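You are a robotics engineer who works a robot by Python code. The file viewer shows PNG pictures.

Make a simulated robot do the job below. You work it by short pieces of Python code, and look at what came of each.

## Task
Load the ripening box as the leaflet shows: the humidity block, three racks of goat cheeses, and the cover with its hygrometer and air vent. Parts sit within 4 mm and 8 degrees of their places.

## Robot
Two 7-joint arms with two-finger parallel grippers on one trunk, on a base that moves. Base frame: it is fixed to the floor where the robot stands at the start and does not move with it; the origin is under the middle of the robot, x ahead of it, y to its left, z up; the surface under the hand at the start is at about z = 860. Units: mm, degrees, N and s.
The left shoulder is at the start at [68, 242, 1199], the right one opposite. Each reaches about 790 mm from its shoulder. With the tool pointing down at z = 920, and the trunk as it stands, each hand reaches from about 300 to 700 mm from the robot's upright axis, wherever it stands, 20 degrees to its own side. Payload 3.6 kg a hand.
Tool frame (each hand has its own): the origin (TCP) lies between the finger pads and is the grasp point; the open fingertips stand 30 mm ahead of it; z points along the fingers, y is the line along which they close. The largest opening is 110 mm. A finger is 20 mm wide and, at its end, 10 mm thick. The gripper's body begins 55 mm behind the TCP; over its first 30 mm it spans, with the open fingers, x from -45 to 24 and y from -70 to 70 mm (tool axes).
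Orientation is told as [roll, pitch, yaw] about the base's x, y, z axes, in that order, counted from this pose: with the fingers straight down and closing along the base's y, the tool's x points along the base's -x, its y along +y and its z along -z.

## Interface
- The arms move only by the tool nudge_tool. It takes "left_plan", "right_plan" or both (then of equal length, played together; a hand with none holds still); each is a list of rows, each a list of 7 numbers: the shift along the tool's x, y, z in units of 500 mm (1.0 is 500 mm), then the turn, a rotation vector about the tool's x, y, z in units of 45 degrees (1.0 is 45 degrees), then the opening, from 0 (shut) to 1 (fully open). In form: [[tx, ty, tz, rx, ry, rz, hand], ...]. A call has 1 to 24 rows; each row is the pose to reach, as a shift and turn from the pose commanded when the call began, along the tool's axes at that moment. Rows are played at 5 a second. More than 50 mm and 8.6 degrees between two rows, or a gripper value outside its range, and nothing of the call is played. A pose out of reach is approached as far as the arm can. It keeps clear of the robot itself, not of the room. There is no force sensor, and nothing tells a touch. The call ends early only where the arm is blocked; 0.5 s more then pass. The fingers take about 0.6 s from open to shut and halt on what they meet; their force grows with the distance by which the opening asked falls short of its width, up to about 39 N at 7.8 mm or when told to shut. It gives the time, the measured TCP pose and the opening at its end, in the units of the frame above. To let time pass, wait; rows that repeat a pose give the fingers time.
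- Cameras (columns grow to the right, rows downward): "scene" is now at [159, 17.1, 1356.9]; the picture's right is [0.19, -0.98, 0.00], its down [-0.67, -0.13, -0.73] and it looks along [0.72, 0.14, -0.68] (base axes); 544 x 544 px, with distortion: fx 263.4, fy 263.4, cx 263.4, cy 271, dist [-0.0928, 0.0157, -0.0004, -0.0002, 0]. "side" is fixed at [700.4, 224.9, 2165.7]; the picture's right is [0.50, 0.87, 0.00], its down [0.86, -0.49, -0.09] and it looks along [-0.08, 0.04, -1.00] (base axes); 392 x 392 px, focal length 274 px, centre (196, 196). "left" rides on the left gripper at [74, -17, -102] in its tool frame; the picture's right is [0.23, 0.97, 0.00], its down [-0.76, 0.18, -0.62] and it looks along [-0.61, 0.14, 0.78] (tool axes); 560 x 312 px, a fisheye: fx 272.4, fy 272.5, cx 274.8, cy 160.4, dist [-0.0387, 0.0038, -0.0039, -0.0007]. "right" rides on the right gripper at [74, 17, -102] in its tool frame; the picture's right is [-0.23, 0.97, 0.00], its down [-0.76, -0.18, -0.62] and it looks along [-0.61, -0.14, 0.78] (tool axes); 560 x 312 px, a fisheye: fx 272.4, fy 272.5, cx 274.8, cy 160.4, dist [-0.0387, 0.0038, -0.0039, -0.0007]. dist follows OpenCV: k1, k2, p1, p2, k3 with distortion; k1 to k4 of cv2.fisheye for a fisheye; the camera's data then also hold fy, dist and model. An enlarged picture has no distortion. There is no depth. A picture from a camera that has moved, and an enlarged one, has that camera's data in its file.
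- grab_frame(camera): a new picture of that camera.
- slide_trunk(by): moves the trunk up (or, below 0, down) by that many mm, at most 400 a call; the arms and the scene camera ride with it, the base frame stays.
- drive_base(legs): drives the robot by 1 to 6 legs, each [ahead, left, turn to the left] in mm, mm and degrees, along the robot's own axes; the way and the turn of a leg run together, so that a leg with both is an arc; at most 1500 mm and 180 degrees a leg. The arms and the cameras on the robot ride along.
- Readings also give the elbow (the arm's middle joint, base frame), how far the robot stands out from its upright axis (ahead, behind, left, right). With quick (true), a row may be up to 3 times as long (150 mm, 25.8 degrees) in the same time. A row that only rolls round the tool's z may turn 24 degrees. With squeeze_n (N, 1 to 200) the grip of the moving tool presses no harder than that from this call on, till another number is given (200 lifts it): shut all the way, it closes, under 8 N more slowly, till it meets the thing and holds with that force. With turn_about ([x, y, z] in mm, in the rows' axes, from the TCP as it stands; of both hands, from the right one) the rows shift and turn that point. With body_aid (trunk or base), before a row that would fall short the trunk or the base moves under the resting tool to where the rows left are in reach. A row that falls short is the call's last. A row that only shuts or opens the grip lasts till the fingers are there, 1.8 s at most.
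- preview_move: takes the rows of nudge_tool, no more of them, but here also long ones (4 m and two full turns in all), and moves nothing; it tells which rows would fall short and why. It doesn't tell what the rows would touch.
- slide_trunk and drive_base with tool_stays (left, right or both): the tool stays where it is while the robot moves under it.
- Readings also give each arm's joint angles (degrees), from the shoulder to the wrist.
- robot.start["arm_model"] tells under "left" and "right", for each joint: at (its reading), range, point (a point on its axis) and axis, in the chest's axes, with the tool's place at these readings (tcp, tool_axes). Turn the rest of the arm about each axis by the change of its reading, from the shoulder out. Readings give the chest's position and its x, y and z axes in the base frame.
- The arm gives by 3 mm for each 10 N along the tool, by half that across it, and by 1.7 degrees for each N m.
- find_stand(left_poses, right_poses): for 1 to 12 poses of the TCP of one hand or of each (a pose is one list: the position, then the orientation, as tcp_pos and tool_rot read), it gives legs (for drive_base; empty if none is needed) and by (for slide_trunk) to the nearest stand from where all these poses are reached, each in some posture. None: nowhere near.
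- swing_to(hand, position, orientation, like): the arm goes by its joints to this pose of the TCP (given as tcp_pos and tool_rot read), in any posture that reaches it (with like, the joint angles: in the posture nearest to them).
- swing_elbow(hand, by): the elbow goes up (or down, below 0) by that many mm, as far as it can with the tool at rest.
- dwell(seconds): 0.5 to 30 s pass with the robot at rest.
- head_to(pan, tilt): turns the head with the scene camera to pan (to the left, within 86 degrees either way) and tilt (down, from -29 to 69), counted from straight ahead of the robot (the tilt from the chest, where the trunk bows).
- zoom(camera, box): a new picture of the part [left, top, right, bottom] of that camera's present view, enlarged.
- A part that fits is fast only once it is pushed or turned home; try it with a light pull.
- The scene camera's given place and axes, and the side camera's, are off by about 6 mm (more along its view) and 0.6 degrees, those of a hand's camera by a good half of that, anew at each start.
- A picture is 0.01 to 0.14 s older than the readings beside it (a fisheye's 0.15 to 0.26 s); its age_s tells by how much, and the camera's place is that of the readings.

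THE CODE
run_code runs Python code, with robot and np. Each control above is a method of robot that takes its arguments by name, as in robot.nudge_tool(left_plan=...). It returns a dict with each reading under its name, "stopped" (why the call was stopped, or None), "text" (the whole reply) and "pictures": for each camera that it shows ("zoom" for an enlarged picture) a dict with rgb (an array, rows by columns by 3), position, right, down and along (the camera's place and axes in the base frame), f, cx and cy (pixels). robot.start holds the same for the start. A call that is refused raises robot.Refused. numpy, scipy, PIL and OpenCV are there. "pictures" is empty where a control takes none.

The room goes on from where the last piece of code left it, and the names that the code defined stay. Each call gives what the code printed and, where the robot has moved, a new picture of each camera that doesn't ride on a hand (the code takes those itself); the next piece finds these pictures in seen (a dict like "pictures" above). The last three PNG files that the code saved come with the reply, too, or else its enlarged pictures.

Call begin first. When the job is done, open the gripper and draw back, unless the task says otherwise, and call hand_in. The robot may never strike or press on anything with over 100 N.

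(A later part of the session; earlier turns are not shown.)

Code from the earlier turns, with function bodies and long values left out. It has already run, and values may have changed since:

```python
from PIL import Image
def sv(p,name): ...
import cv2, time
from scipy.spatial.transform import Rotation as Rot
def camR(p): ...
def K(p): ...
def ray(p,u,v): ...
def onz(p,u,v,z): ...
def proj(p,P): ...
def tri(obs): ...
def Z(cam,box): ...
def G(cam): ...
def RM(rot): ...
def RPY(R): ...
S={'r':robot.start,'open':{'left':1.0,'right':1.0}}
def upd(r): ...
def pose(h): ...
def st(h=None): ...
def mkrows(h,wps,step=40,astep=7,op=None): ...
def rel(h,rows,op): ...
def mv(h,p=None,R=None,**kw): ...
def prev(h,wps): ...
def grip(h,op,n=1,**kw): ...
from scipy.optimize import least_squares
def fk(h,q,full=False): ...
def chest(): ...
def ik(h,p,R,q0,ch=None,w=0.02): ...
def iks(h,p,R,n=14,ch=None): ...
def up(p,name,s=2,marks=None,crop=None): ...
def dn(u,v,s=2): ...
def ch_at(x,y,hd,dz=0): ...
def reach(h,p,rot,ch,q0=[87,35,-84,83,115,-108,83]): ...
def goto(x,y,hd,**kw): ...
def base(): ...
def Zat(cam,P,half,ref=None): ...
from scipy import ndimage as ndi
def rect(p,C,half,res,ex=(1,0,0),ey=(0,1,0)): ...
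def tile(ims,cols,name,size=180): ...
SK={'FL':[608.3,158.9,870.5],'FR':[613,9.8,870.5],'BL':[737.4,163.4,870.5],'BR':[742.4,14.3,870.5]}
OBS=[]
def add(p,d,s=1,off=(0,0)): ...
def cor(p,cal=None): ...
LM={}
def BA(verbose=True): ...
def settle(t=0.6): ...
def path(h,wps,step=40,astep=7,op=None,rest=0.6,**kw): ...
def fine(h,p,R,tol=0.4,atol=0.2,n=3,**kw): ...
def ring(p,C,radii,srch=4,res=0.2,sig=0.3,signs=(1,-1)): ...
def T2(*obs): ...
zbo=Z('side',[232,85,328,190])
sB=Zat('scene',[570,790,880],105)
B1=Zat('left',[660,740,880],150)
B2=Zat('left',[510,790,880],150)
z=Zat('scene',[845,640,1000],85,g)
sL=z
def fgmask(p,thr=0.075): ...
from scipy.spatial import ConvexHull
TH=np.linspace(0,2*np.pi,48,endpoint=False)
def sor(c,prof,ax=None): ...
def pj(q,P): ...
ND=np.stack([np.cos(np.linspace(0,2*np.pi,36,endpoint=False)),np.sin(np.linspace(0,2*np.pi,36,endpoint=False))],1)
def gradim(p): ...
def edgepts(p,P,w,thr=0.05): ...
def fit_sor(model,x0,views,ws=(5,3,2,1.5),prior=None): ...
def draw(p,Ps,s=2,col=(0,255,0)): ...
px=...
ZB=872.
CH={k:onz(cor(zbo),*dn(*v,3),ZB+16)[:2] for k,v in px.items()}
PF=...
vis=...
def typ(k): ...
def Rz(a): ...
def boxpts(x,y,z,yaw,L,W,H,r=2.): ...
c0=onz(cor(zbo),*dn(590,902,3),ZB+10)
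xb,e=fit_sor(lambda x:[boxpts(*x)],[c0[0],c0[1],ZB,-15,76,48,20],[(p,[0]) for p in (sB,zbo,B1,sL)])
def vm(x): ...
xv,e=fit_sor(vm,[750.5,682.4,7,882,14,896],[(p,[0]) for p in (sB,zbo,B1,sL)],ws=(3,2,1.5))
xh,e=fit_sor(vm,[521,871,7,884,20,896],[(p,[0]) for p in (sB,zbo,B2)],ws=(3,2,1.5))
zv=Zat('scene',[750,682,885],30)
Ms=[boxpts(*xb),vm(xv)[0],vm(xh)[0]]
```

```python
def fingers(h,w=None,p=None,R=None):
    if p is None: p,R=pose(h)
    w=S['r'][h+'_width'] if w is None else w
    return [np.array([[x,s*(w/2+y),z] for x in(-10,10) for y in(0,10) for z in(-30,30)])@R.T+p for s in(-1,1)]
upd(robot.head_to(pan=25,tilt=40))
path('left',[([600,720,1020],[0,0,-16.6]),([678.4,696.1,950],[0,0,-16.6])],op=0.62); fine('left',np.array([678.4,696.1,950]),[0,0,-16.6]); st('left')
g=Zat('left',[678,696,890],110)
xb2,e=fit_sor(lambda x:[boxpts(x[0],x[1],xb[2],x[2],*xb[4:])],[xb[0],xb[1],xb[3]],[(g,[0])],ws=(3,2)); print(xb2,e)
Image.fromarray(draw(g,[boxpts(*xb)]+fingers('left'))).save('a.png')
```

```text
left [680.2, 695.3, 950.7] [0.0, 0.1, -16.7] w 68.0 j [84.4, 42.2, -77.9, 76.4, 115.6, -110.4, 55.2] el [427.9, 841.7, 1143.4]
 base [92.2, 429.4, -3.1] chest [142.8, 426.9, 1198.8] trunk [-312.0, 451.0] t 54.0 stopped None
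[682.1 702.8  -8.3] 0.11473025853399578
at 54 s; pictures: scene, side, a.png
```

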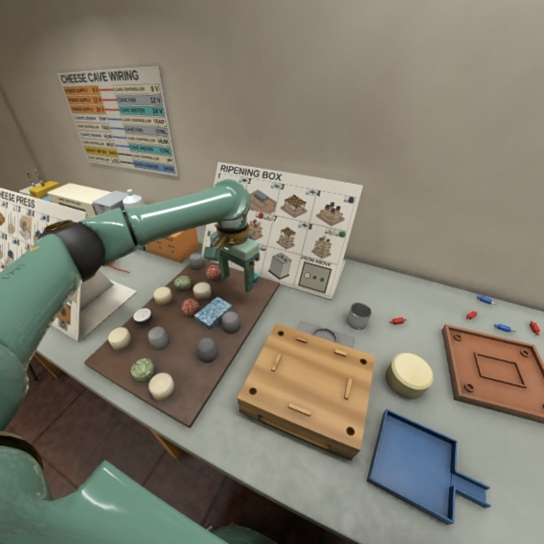

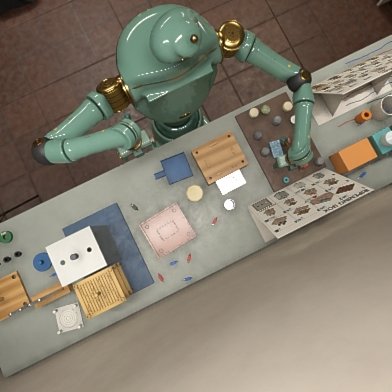

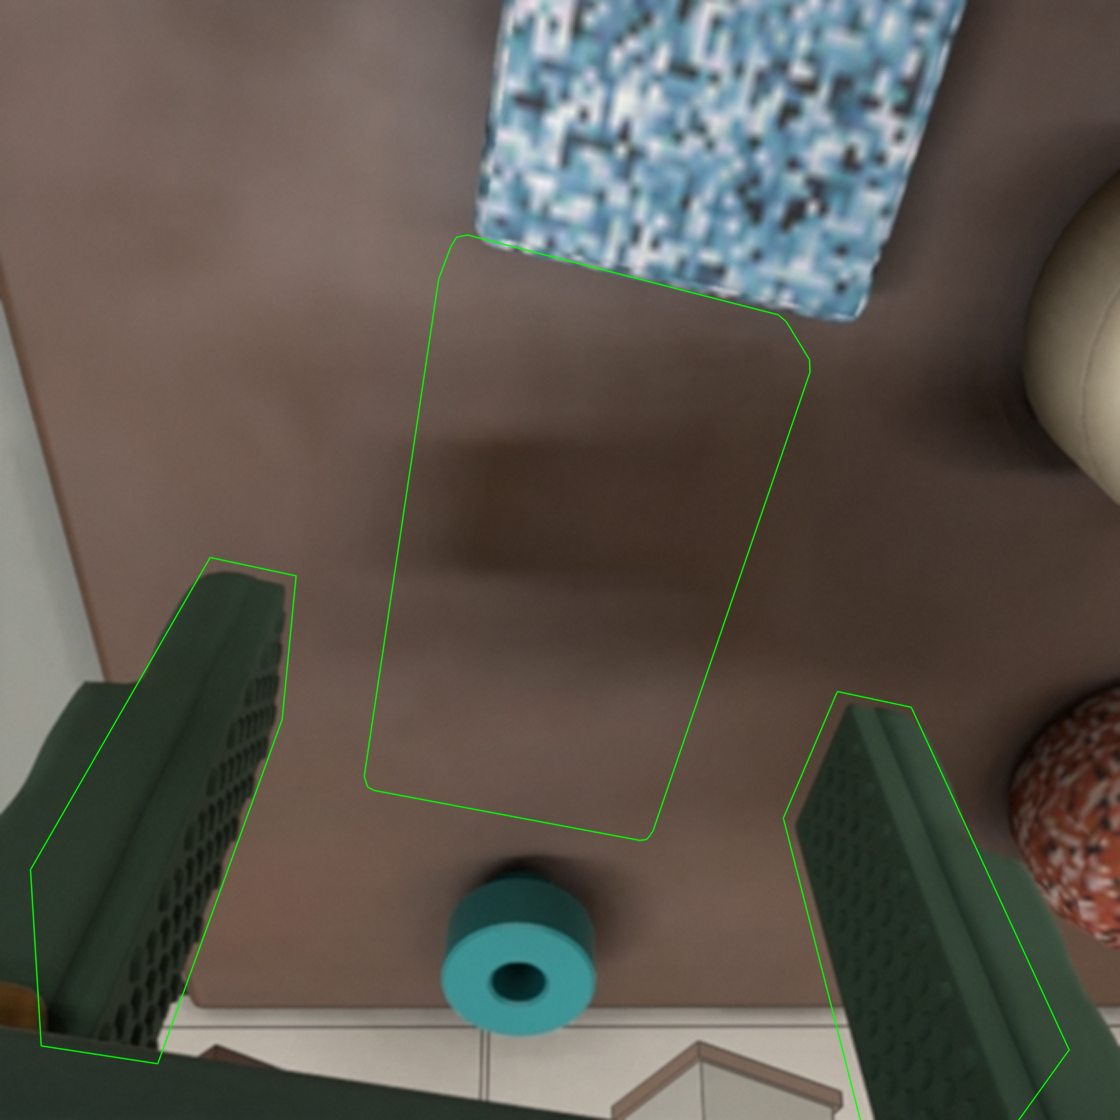

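```python
mv('left',[600,715,1010],[0,0,-16.6]); st('left')
B3=Zat('left',[600,715,880],150)
s3=Zat('scene',[570,790,880],105)
Ms=[sor([*CH[k],ZB],PF[typ(k)]) for k in CH]+[boxpts(*xb),vm(xv)[0],vm(xh)[0]]
Image.fromarray(draw(s3,Ms)).save('a.png');Image.fromarray(draw(B3,Ms)).save('b.png')
```

```text
left [598.9, 715.6, 1010.9] [0.2, -0.1, -16.7] w 68.0 j [90.7, 57.6, -79.7, 101.8, 125.8, -116.5, 69.1] el [378.8, 903.7, 1176.7]
 base [92.2, 429.4, -3.1] chest [142.9, 426.9, 1198.8] trunk [-312.0, 451.0] t 55.7 stopped None
at 56 s; pictures: scene, side, a.png, b.png
```

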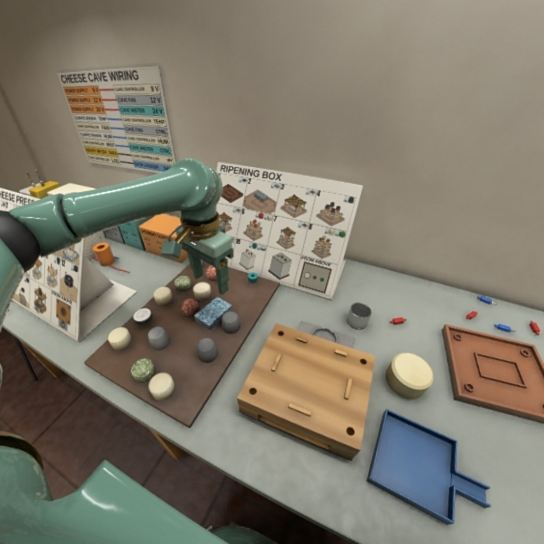

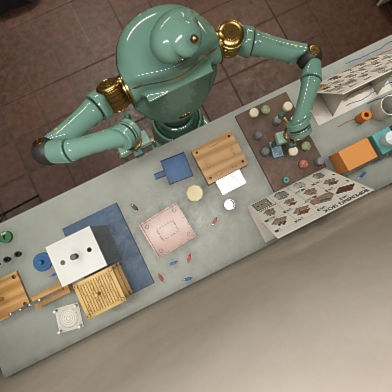

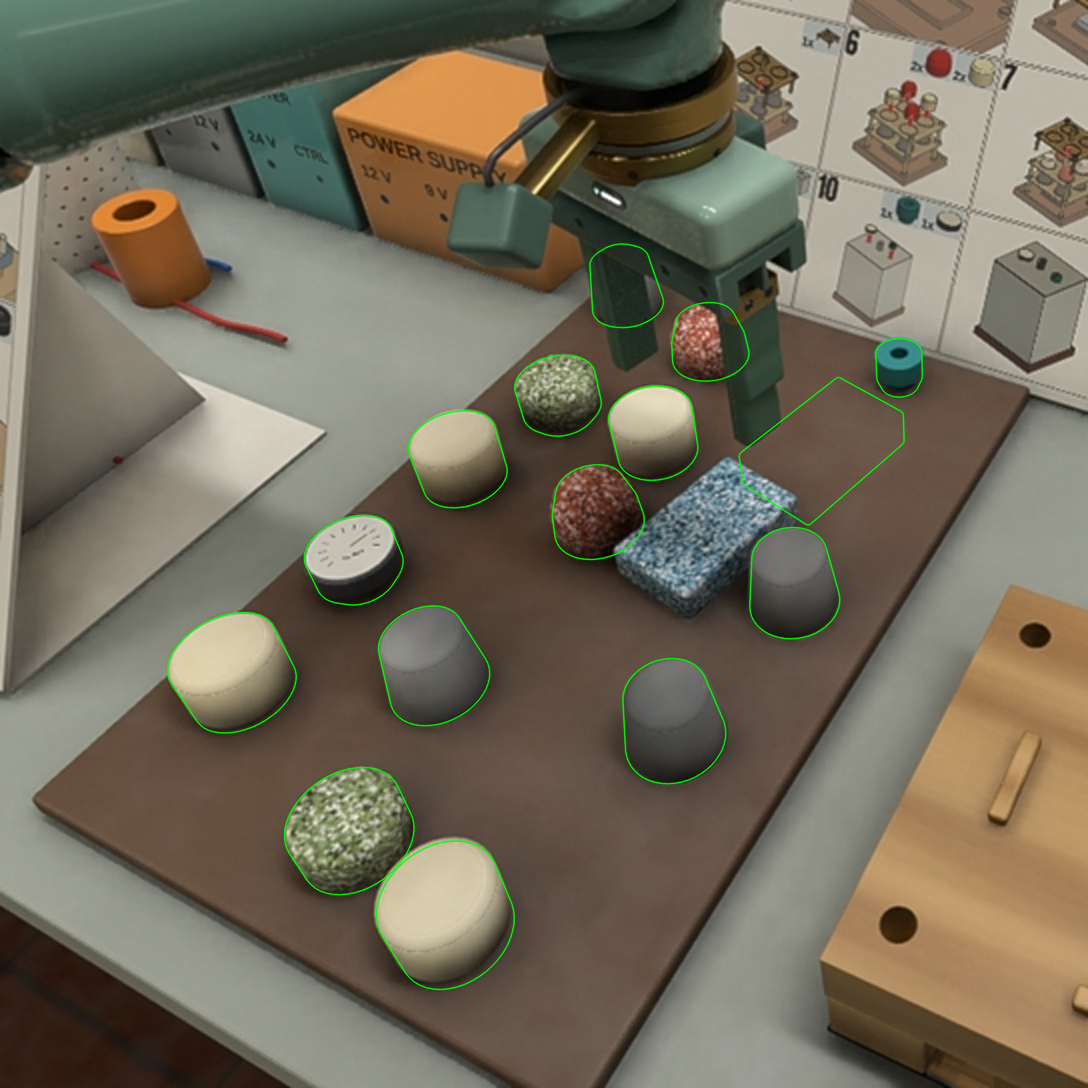

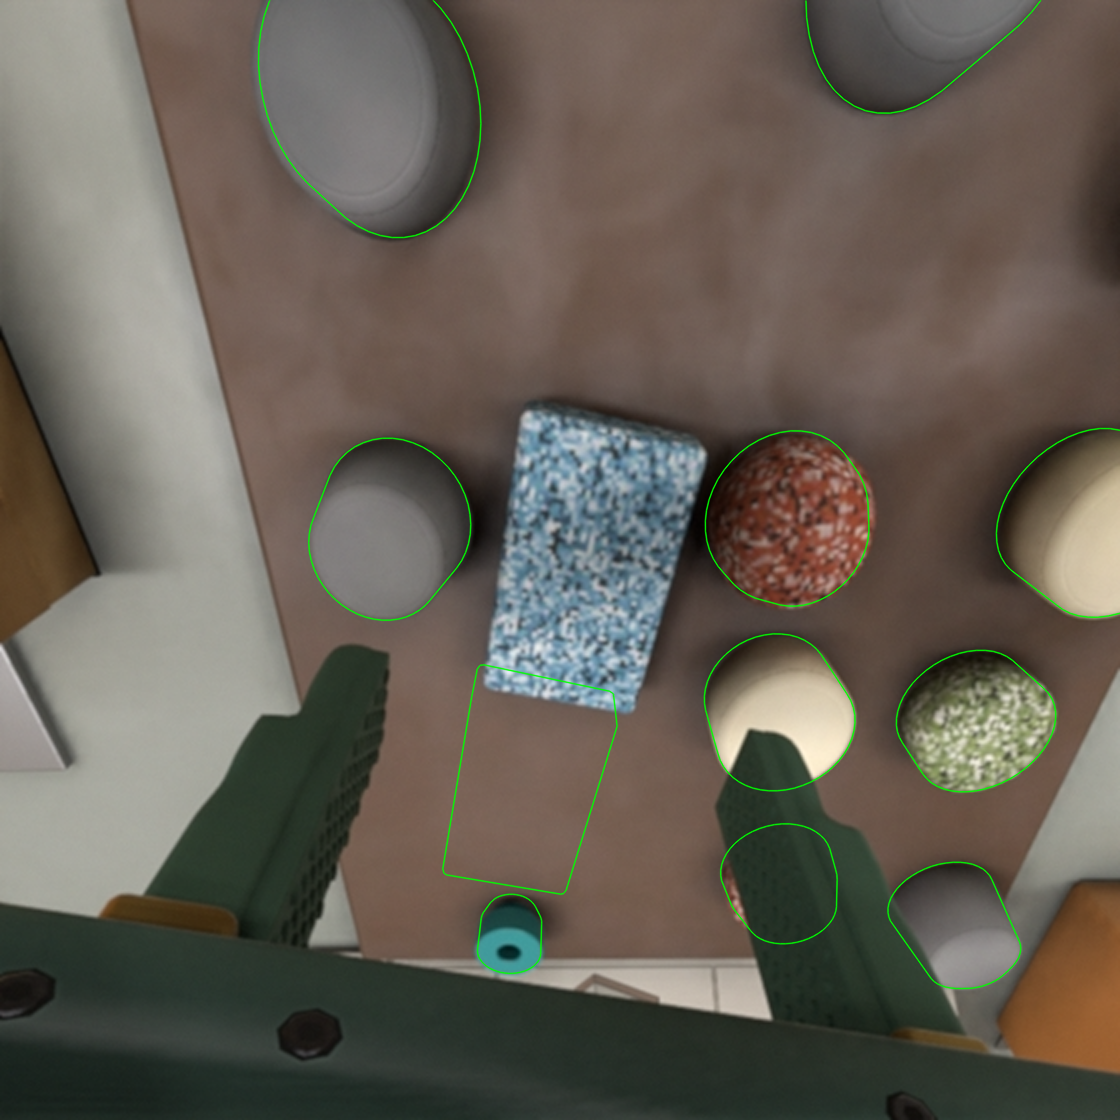

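```python
c0=onz(cor(B3),*dn(592,560),893)
def fitblock(c0,views,z=None):
    x,e=fit_sor(lambda x:[boxpts(x[0],x[1],xb[2] if z is None else z,x[2],*xb[4:])],c0,[(g,[0]) for g in views],ws=(4,3,2,1.5)); return x,e
xb2,e=fitblock([c0[0],c0[1],-17],[B3,s3]); print(xb2,e)
yaw=xb2[2]-90
print(prev('left',[([xb2[0],xb2[1],980],[0,0,yaw]),([xb2[0],xb2[1],911],[0,0,yaw])]))
path('left',[([xb2[0],xb2[1],1000],[0,0,yaw]),([xb2[0],xb2[1],960],[0,0,yaw])],op=0.88); st('left')
mv('left',[xb2[0],xb2[1],960],[0,0,yaw]); st('left')
g=Zat('left',[xb2[0],xb2[1],890],130)
print(fitblock(xb2,[g]))
Image.fromarray(draw(g,[boxpts(xb2[0],xb2[1],xb[2],xb2[2],*xb[4:])]+fingers('left'))).save('a.png')
```

```text
[599.9 726.1 -21.4] 0.3186714876152352
every row is in reach
left [599.5, 725.5, 957.9] [0.1, -0.2, -111.1] w 97.2 j [70.3, 55.5, -61.4, 100.0, 117.4, -120.7, -26.9] el [371.2, 898.1, 1117.9]
 base [92.2, 429.4, -3.1] chest [142.5, 426.9, 1199.3] trunk [-312.0, 451.0] t 59.7 stopped None
left [600.0, 726.0, 960.4] [0.0, -0.3, -111.5] w 97.2 j [70.6, 55.6, -61.3, 100.0, 117.8, -121.1, -27.3] el [369.0, 902.2, 1117.1]
 base [92.2, 429.4, -3.1] chest [142.6, 426.9, 1199.2] trunk [-312.0, 451.0] t 60.7 stopped None
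(array([599.6, 725.9, -24.1]), 0.45275238842531906)
at 61 s; pictures: scene, side, a.png
```

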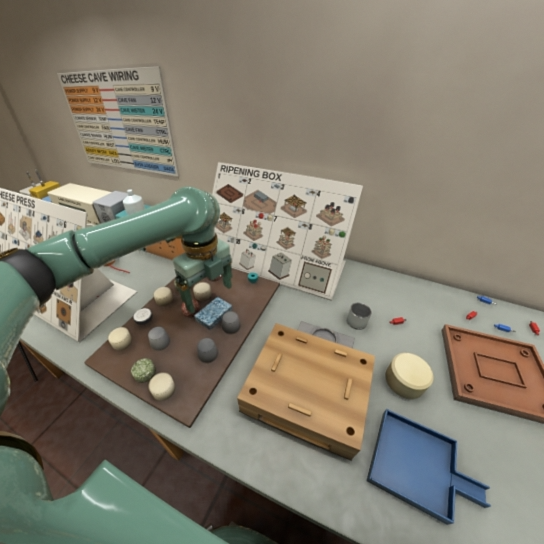

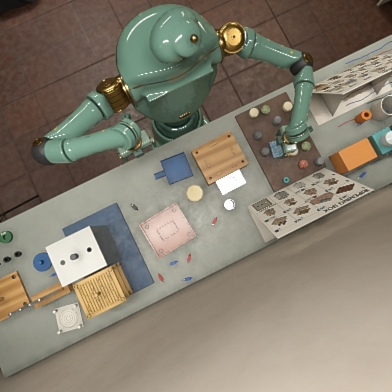

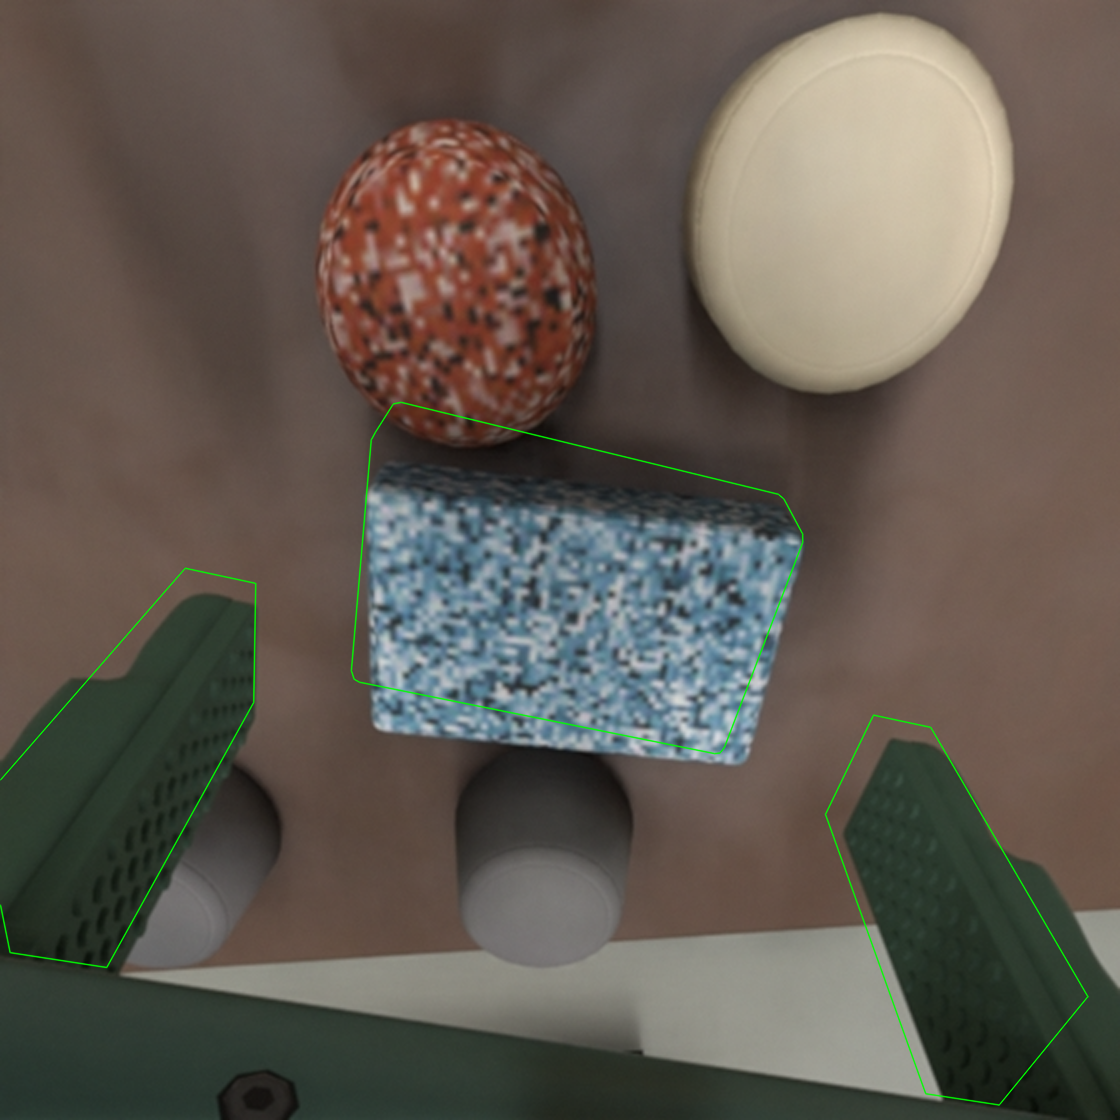

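```python
q=cor(g); C=np.array([onz(q,*dn(u,v),893.5) for u,v in [(368,487),(803,538),(748,764),(373,728)]]); print(C,C.mean(0),[np.linalg.norm(C[i]-C[i-1]).round(1) for i in range(4)])
d=(C[1]-C[0])+(C[2]-C[3]); print(np.degrees(np.arctan2(d[1],d[0])))
C3=np.array([onz(cor(B3),*dn(u,v),893.5) for u,v in [(522,408),(708,450),(634,712),(483,689)]]); print(C3.mean(0))
tp,tR=pose('left')
for (u,v),s in [((253,604),-1),((253,716),-1),((890,741),1),((843,833),1)]:
    o=tR.T@(q['position']-tp); d=tR.T@ray(q,*dn(u,v)); print(o+d*(s*48.6-o[1])/d[1], o+d*(30-o[2])/d[2])
```

```text
[[569.1 753.9 893.5]
 [644.5 733.6 893.5]
 [633.  686.6 893.5]
 [556.3 706.9 893.5]] [600.7 720.2 893.5] [np.float64(48.7), np.float64(78.1), np.float64(48.4), np.float64(79.3)]
-14.975845244820707
[600.5 721.5 893.5]
[  7.2 -48.6  28.9] [  6.6 -48.9  30. ]
[-12.6 -48.6  30. ] [-12.6 -48.6  30. ]
[10.7 48.6 20.7] [ 6.1 53.4 30. ]
[-7.3 48.6 20.8] [-13.2  53.3  30. ]
at 61 s; pictures: none, as the robot has not moved
```

```python
bx=np.array([600.6,720.6]); yaw=-105
mv('left',[*bx,935],[0,0,yaw]); mv('left',[*bx,935],[0,0,yaw]); st('left')
s4=Zat('scene',[*bx,915],45)
Image.fromarray(draw(s4,[boxpts(*bx,xb[2],-15,*xb[4:])]+fingers('left'))).save('a.png')
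```

```text
left [601.5, 720.3, 935.2] [0.2, -0.1, -105.1] w 97.2 j [67.9, 54.3, -62.0, 99.0, 112.8, -117.0, -23.1] el [368.6, 892.0, 1109.0]
 base [92.2, 429.4, -3.1] chest [143.8, 425.5, 1198.4] trunk [-312.0, 451.0] t 63.0 stopped None
at 63 s; pictures: scene, side, a.png
```

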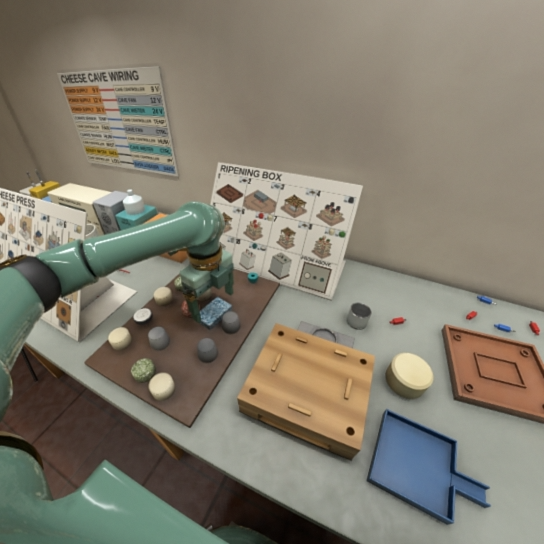

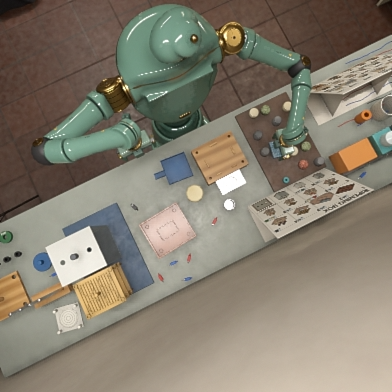

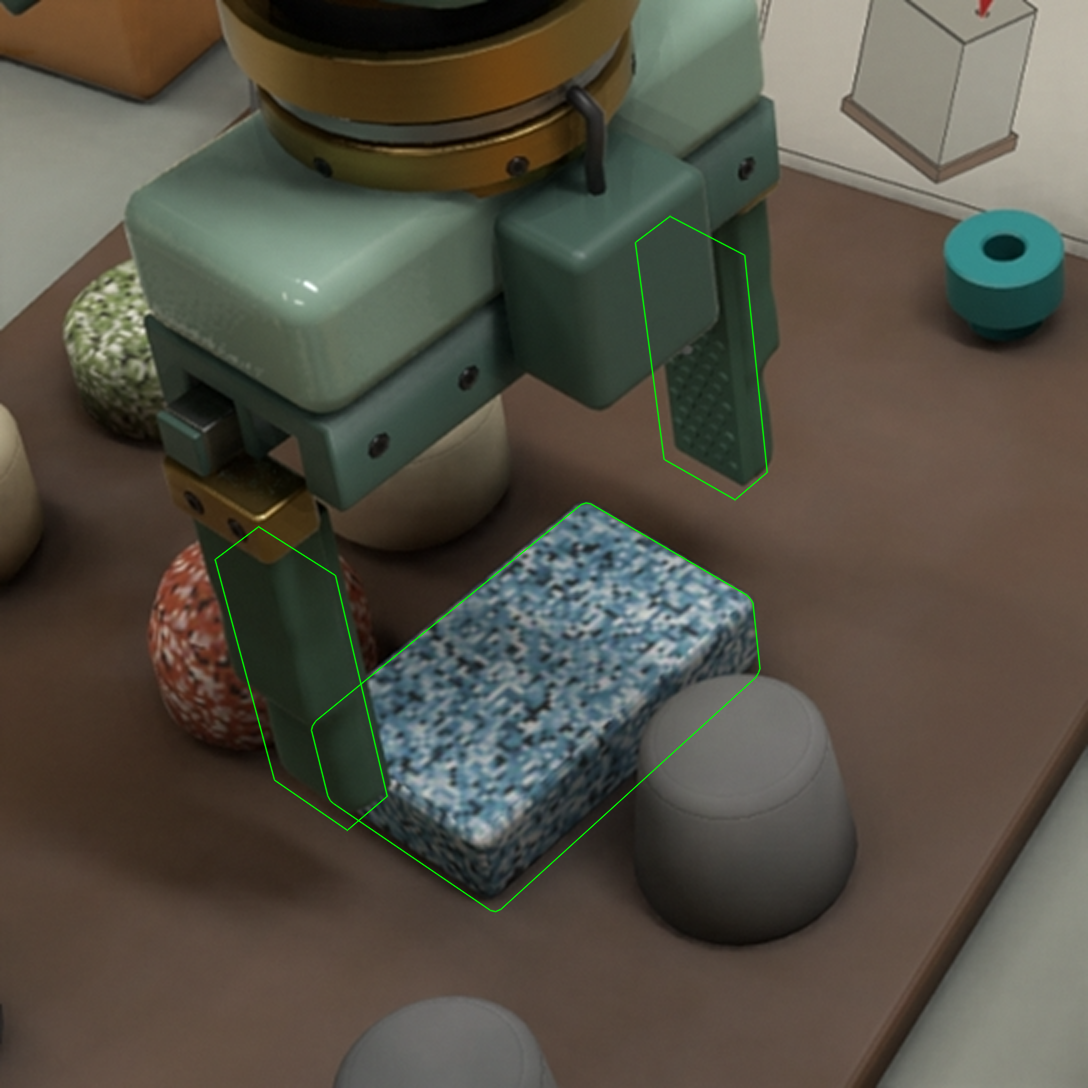

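```python
mv('left',[*bx,909],[0,0,yaw],step=15); st('left')
grip('left',0.0,squeeze_n=12); settle(); st('left'); zg=pose('left')
mv('left',[*bx,990],[0,0,yaw],step=20); st('left')
tp,tR=pose('left')
g=Zat('left',tp+[0,0,-25],110); s5=Zat('scene',tp+[0,0,-20],50)
M=[boxpts(tp[0],tp[1],tp[2]-35.5,-15,78.5,48.4,20)]
Image.fromarray(np.hstack([cv2.resize(draw(p,M),(760,760),interpolation=cv2.INTER_AREA) for p in (g,s5)])).save('a.png')
```

```text
left [599.5, 719.4, 909.0] [0.1, -0.1, -104.5] w 97.2 j [64.5, 53.7, -61.8, 98.0, 108.4, -113.3, -25.3] el [366.5, 892.5, 1095.0]
 base [92.2, 429.4, -3.1] chest [143.8, 425.5, 1198.4] trunk [-312.0, 451.0] t 64.4 stopped None
left [599.6, 719.4, 909.1] [-0.1, -0.1, -104.7] w 79.7 j [64.6, 53.6, -61.9, 97.8, 108.6, -113.5, -25.2] el [366.5, 892.5, 1095.0]
 base [92.2, 429.4, -3.1] chest [143.8, 425.5, 1198.5] trunk [-312.0, 451.0] t 66.8 stopped None
left [601.3, 722.1, 990.5] [0.0, -0.2, -105.1] w 79.7 j [76.3, 55.7, -63.8, 100.4, 123.1, -124.3, -17.6] el [374.7, 900.5, 1133.8]
 base [92.2, 429.4, -3.1] chest [143.9, 425.6, 1198.4] trunk [-312.0, 451.0] t 68.8 stopped None
at 69 s; pictures: scene, side, a.png
```

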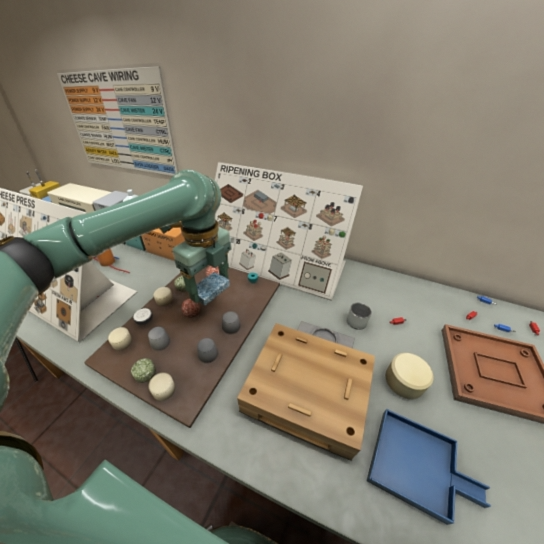

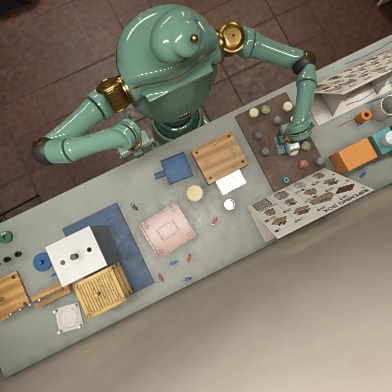

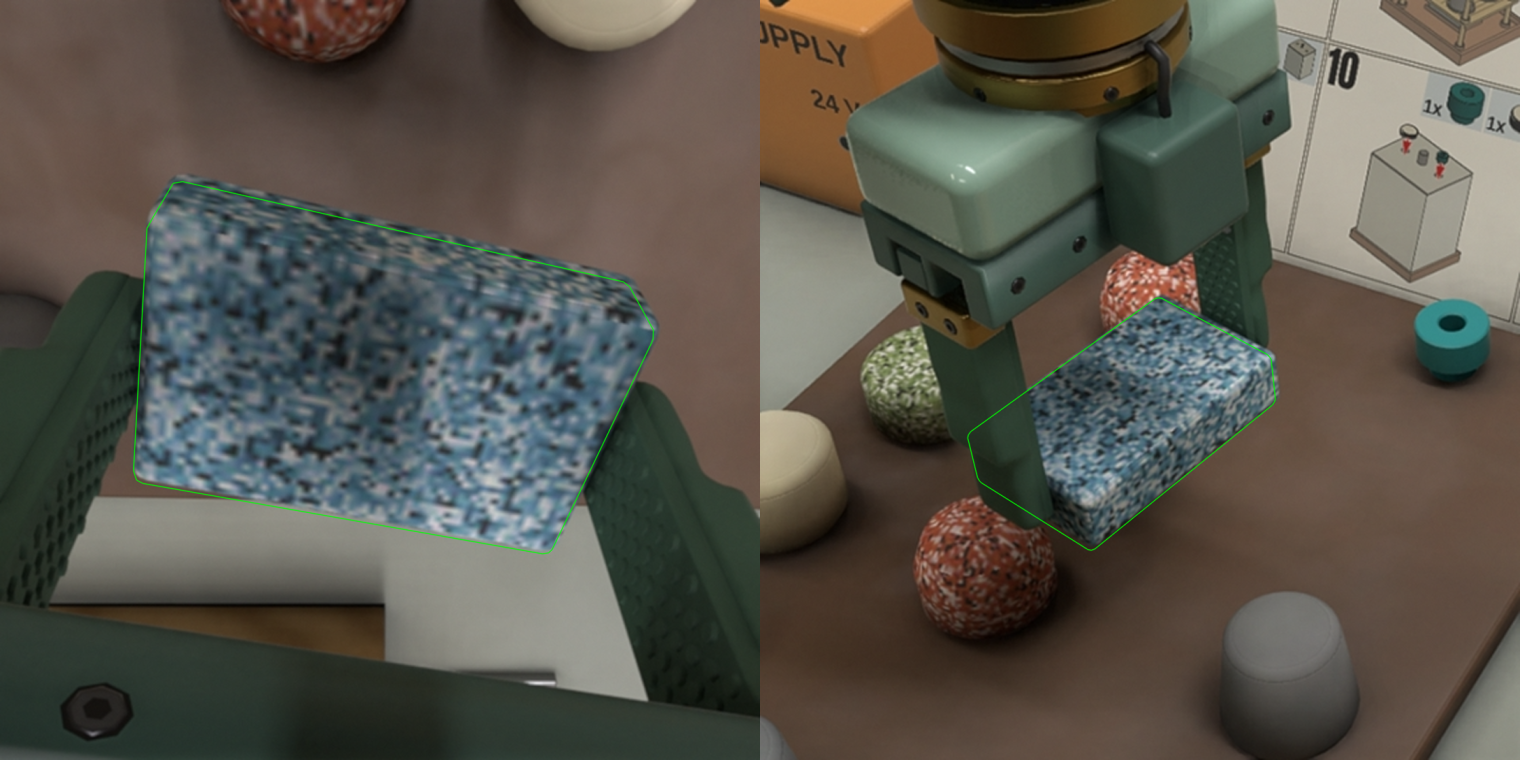

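```python
path('left',[([590,700,1050],[0,0,-105]),([540,600,1080],[0,0,0])])
goto(72,0,-3); settle(); upd(robot.head_to(pan=8,tilt=40)); settle(); st()
def tray_now(p,z=879.7):
    X=[ring(cor(p),[*LM[k][:2],z],(6.4,9.0),srch=6) for k in SK]; return np.array([x[0] for x in X]),[x[2] for x in X]
s6=Zat('scene',[678,80,880],55)
X,v=tray_now(s6); print(X-np.array([LM[k] for k in SK])); up(s6,'a.png',1)
```

```text
left [517.5, 165.8, 1077.7] [0.2, -0.1, -0.2] w 79.7 j [111.7, 46.3, -94.0, 113.9, 137.7, -112.2, 107.1] el [396.7, 426.4, 1253.6]
right [345.9, -268.8, 1168.0] [0.1, 0.1, -3.3] w 110.1 j [132.6, 65.7, -88.9, 137.6, -99.9, 125.8, -148.9] el [235.8, -526.9, 1289.7]
 base [70.7, -0.9, -3.1] chest [118.4, -4.4, 1202.0] trunk [-315.0, 448.0] t 79.3 stopped None
[[ 0.   0.2  0.2]
 [ 0.   0.4 -0.1]
 [ 0.   0.2 -0.1]
 [-0.2  0.2 -0.2]]
at 79 s; pictures: scene, side, a.png
```

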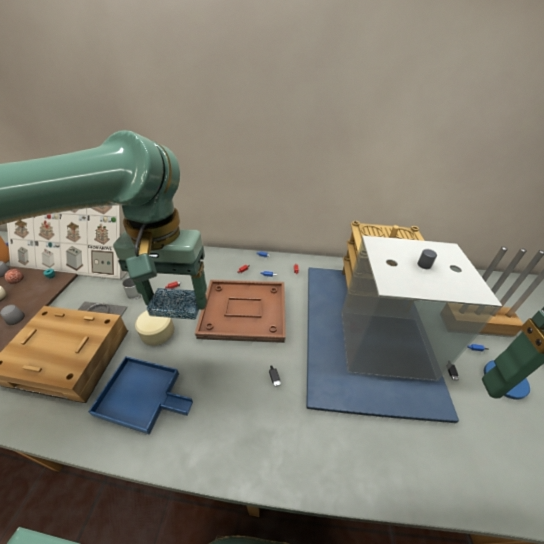

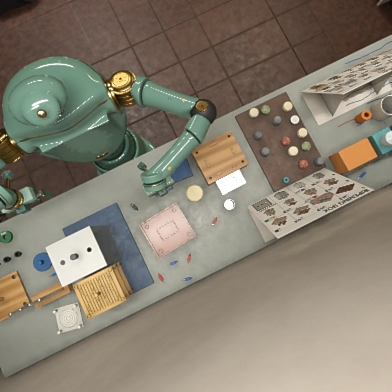

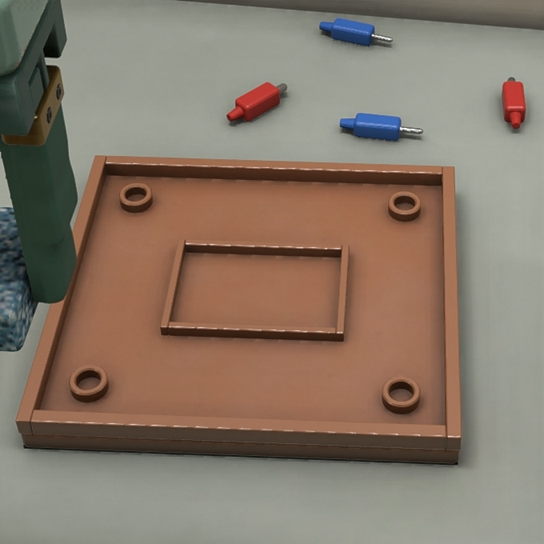

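```python
SKP=np.array([LM[k] for k in SK]); TC=SKP.mean(0); d=(SKP[2]-SKP[0])+(SKP[3]-SKP[1]); d2_=(SKP[0]-SKP[1])+(SKP[2]-SKP[3])
TY=(np.degrees(np.arctan2(d[1],d[0]))+np.degrees(np.arctan2(-d2_[0],d2_[1])))/2; print(TC,TY,np.linalg.norm(d)/2,np.linalg.norm(d2_)/2)
tg=np.array([TC[0]+0.8,TC[1],925])
path('left',[([TC[0]-30,TC[1]+10,1000],[0,0,TY]),(tg,[0,0,TY])])
def err(h,tg,R):
    a,B=pose(h); R=RM(R) if np.shape(R)==(3,) else R
    return a-tg,np.degrees(Rot.from_matrix(B@R.T).as_rotvec())
print(*err('left',tg,[0,0,TY]))
for i in range(4):
    mv('left',tg,[0,0,TY]); print(*err('left',tg,[0,0,TY]),S['r']['chest position'])
for i in range(3):
    settle(1); print('rest',*err('left',tg,[0,0,TY]),S['r']['chest position'])
for i in range(3):
    grip('left',0.); settle(); print('zero',*err('left',tg,[0,0,TY]),S['r']['chest position'])
```

```text
[678.5  79.6 879.7] 1.7366228985046597 129.86666496977367 149.7293342089648
[-0.7  0.1  1.6] [ 0.1 -0.2  0.1]
[ 0.3  0.9 -1.1] [ 0.1 -0.2  0.2] [118.5, -4.4, 1202.0]
[ 0.3 -1.3  0.5] [ 0.1  0.5 -0.4] [118.5, -4.4, 1202.0]
[-0.7  1.4  0.9] [-0.4 -0.1  0.1] [118.5, -4.5, 1202.0]
[ 0.4 -0.5  0.2] [ 0.1 -0.2  0.2] [118.5, -4.4, 1202.0]
rest [ 0.4 -0.4  0.2] [ 0.1 -0.2  0.2] [118.5, -4.5, 1202.0]
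rest [ 0.4 -0.4  0.2] [ 0.1 -0.2  0.2] [118.5, -4.5, 1202.0]
rest [ 0.4 -0.4  0.1] [ 0.1 -0.2  0.2] [118.5, -4.5, 1202.0]
zero [ 0.4 -0.4  0.2] [ 0.1 -0.2  0.2] [118.5, -4.5, 1202.0]
zero [ 0.4 -0.4  0.2] [ 0.1 -0.2  0.2] [118.5, -4.5, 1202.0]
zero [ 0.4 -0.4  0.2] [ 0.1 -0.2  0.2] [118.5, -4.5, 1202.0]
at 92 s; pictures: scene, side
```

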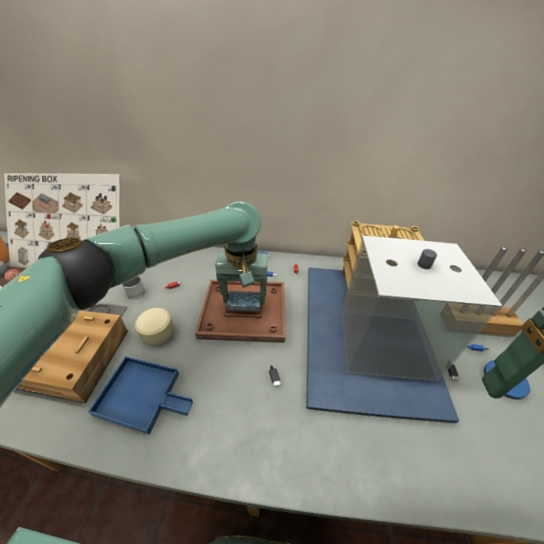

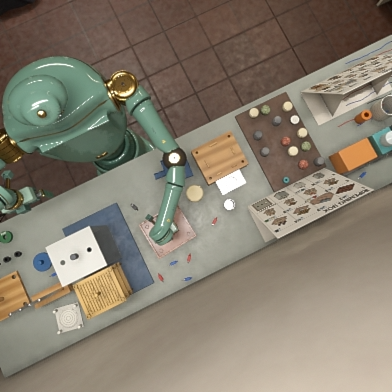

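```python
g0=Z('left',[130,0,430,170]); g0['cam']='left'
def gray(p): return cv2.cvtColor(p['rgb'],cv2.COLOR_RGB2GRAY).astype(np.float32)
up(g0,'a.png',1)
for i in range(6):
    robot.nudge_tool(left_plan=[[0,0,-0.02,0,0,0,0]]); robot.dwell(seconds=0.5); robot.nudge_tool(left_plan=[[0,0,0.02,0,0,0,0]]); settle()
    g=Z('left',[130,0,430,170]); g['cam']='left'
    q=dict(cor(g0)); q['rgb']=g['rgb']
    Xs=[ring(q,[*LM[k][:2],879.7],(6.4,9.0),srch=3,res=0.1)[0]-LM[k] for k in ('FL','FR')]
    with np.printoptions(precision=2): print(*err('left',tg,[0,0,TY]),'cam',g['position']-g0['position'],'seen',Xs[0][:2],Xs[1][:2],np.array(S['r']['left_joint angles']))
```

```text
[ 0.74 -1.52 -0.1 ] [ 0.11 -0.2   0.16] cam [-0.1 -0.4  0. ] seen [0.6 1.7] [0.8 1.2] [ 89.3  14.  -91.1  56.7 115.4 -99.7  78.9]
[ 0.24 -1.82 -1.1 ] [ 0.1  -0.1   0.16] cam [ 0.5 -1.1 -0.6] seen [0.6 2.2] [0.8 1.2] [ 89.1  13.9 -90.9  56.5 115.2 -99.8  78.8]
[ 1.04 -0.72 -0.2 ] [ 0.11 -0.2   0.16] cam [ 0.3 -0.7 -0.4] seen [0.5 1.8] [0.8 0.9] [ 89.1  14.  -90.8  56.6 115.2 -99.9  78.9]
[ 0.84 -0.52 -0.9 ] [ 0.11 -0.2   0.16] cam [ 0.2  0.2 -0.2] seen [0.5 1. ] [0.7 0.3] [  89.    14.1  -90.6   56.7  115.1 -100.    78.9]
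[ 1.14 -0.42 -1.6 ] [ 0.1  -0.1   0.16] cam [ 0.5 -1.3 -1.9] seen [0.3 1.6] [0.5 0.8] [  88.9   14.   -90.4   56.5  115.  -100.1   78.9]
[ 1.14 -2.02 -1.6 ] [ 0.1  -0.1   0.16] cam [ 0.9 -1.5 -2.1] seen [-0.1  2. ] [0.2 1. ] [  88.8   13.9  -90.2   56.3  114.9 -100.2   78.9]
at 106 s; pictures: scene, side, a.png
```

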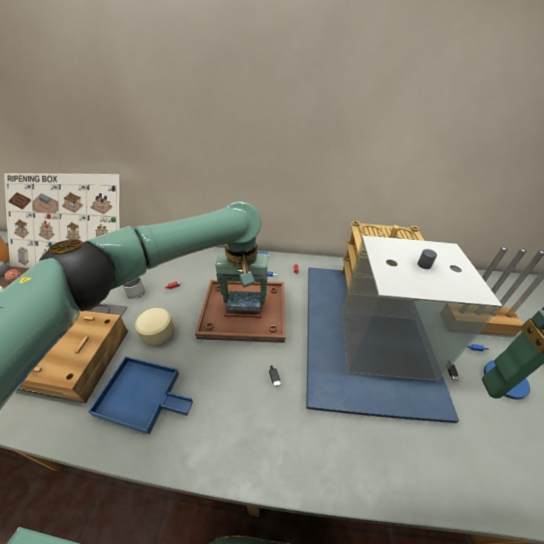

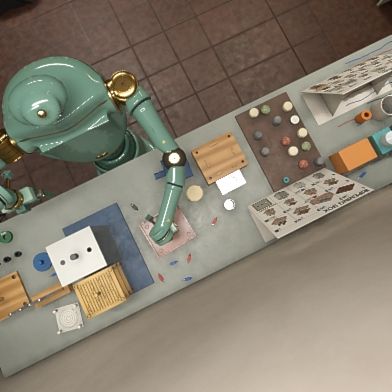

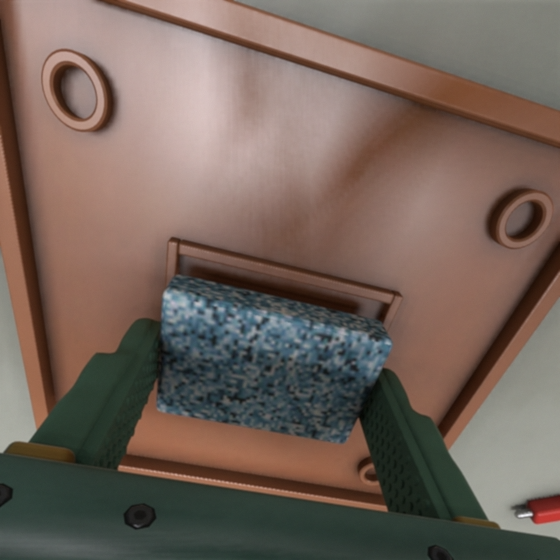

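```python
mv('left',[TC[0]+0.6,TC[1],916],[0,0,TY],step=8); st('left')
s7=Zat('scene',[*TC[:2],885],40)
g=Z('left',[130,0,430,170]); g['cam']='left'
Image.fromarray(np.hstack([cv2.resize(p['rgb'],(760,760),interpolation=cv2.INTER_CUBIC) for p in (g,s7)])).save('a.png')
```

```text
left [678.8, 80.6, 916.6] [0.1, -0.1, 1.9] w 79.7 j [88.1, 14.3, -90.3, 56.8, 114.1, -99.4, 78.7] el [460.3, 267.9, 1150.8]
 base [70.7, -0.9, -3.1] chest [118.5, -4.5, 1202.0] trunk [-315.0, 448.0] t 107.3 stopped None
at 107 s; pictures: scene, side, a.png
```

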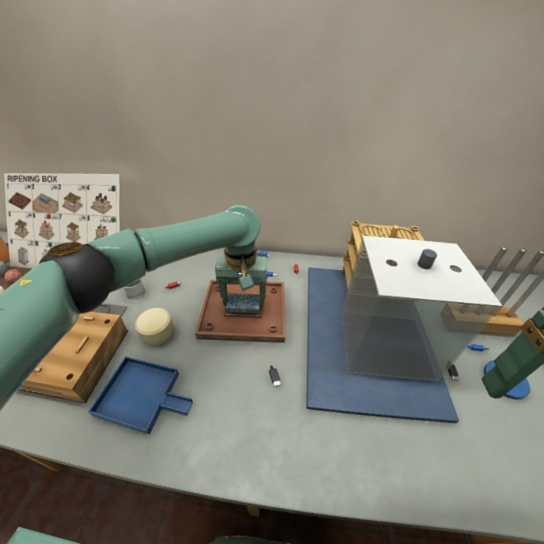

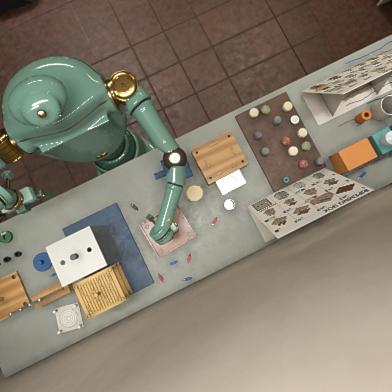

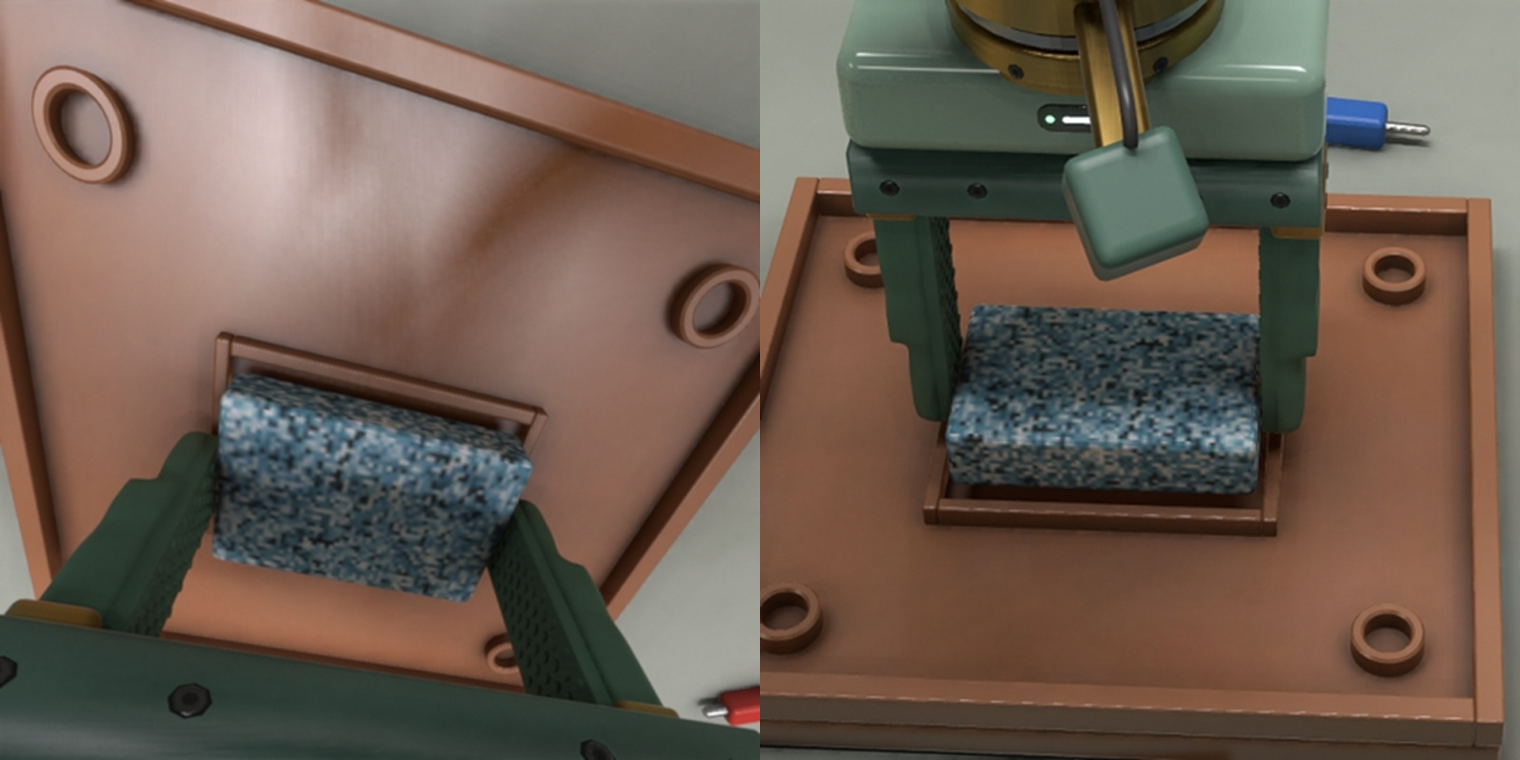

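```python
def dmv(h,d,drot=None,**kw):
    a,B=pose(h); return mv(h,a+np.array(d,float),B if drot is None else Rot.from_rotvec(np.radians(drot)).as_matrix()@B,**kw)
dmv('left',[0,-0.3,-7.3],step=4); st('left')
grip('left',0.85,n=2); settle()
dmv('left',[0,0,90],step=25)
g=Zat('left',[*TC[:2],885],110)
mv('left',[500,330,1120],[0,0,0])
zt=Z('side',[135,197,201,263]); zt['cam']='side'
Image.fromarray(np.hstack([cv2.resize(p['rgb'],(760,760),interpolation=cv2.INTER_CUBIC) for p in (g,zt)])).save('a.png')
```

```text
left [678.1, 80.2, 909.7] [0.1, -0.2, 1.9] w 79.7 j [87.3, 14.1, -90.4, 56.5, 113.2, -98.6, 78.2] el [460.3, 263.8, 1142.0]
 base [70.7, -0.9, -3.1] chest [118.5, -4.5, 1202.0] trunk [-315.0, 448.0] t 108.8 stopped None
at 115 s; pictures: scene, side, a.png
```

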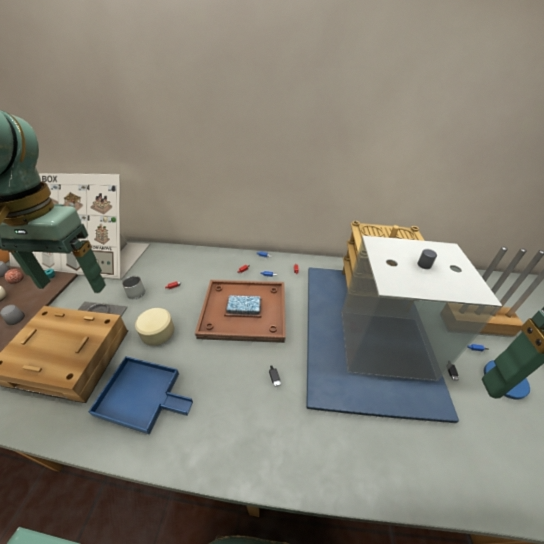

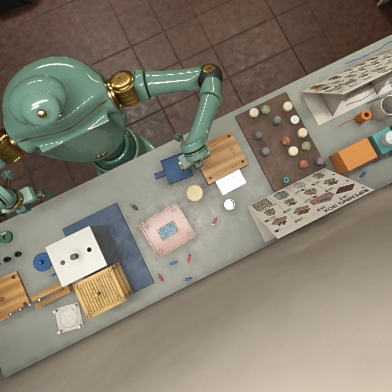

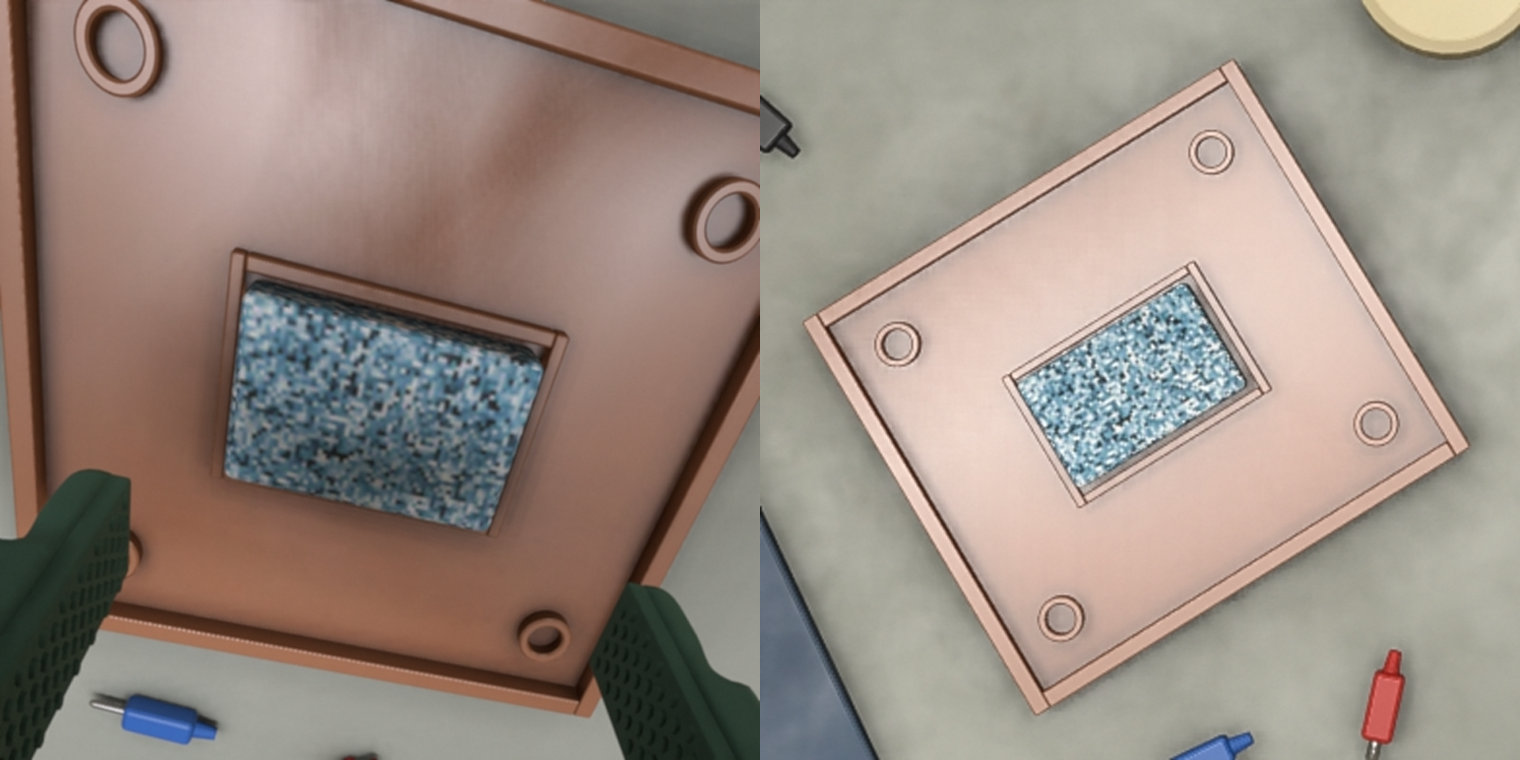

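```python
upd(robot.head_to(pan=-20,tilt=25)); settle()
sr=Zat('scene',[750,-250,1010],55); up(sr,'a.png')
r2=Z('side',[68,257,136,325]); r2['cam']='side'
scv=Zat('scene',[595,-250,1090],75); up(scv,'b.png')
cv2s=Z('side',[40,220,114,294]); cv2s['cam']='side'; up(cv2s,'c.png',3)
```

```text
at 117 s; pictures: scene, side, a.png, b.png, c.png
```

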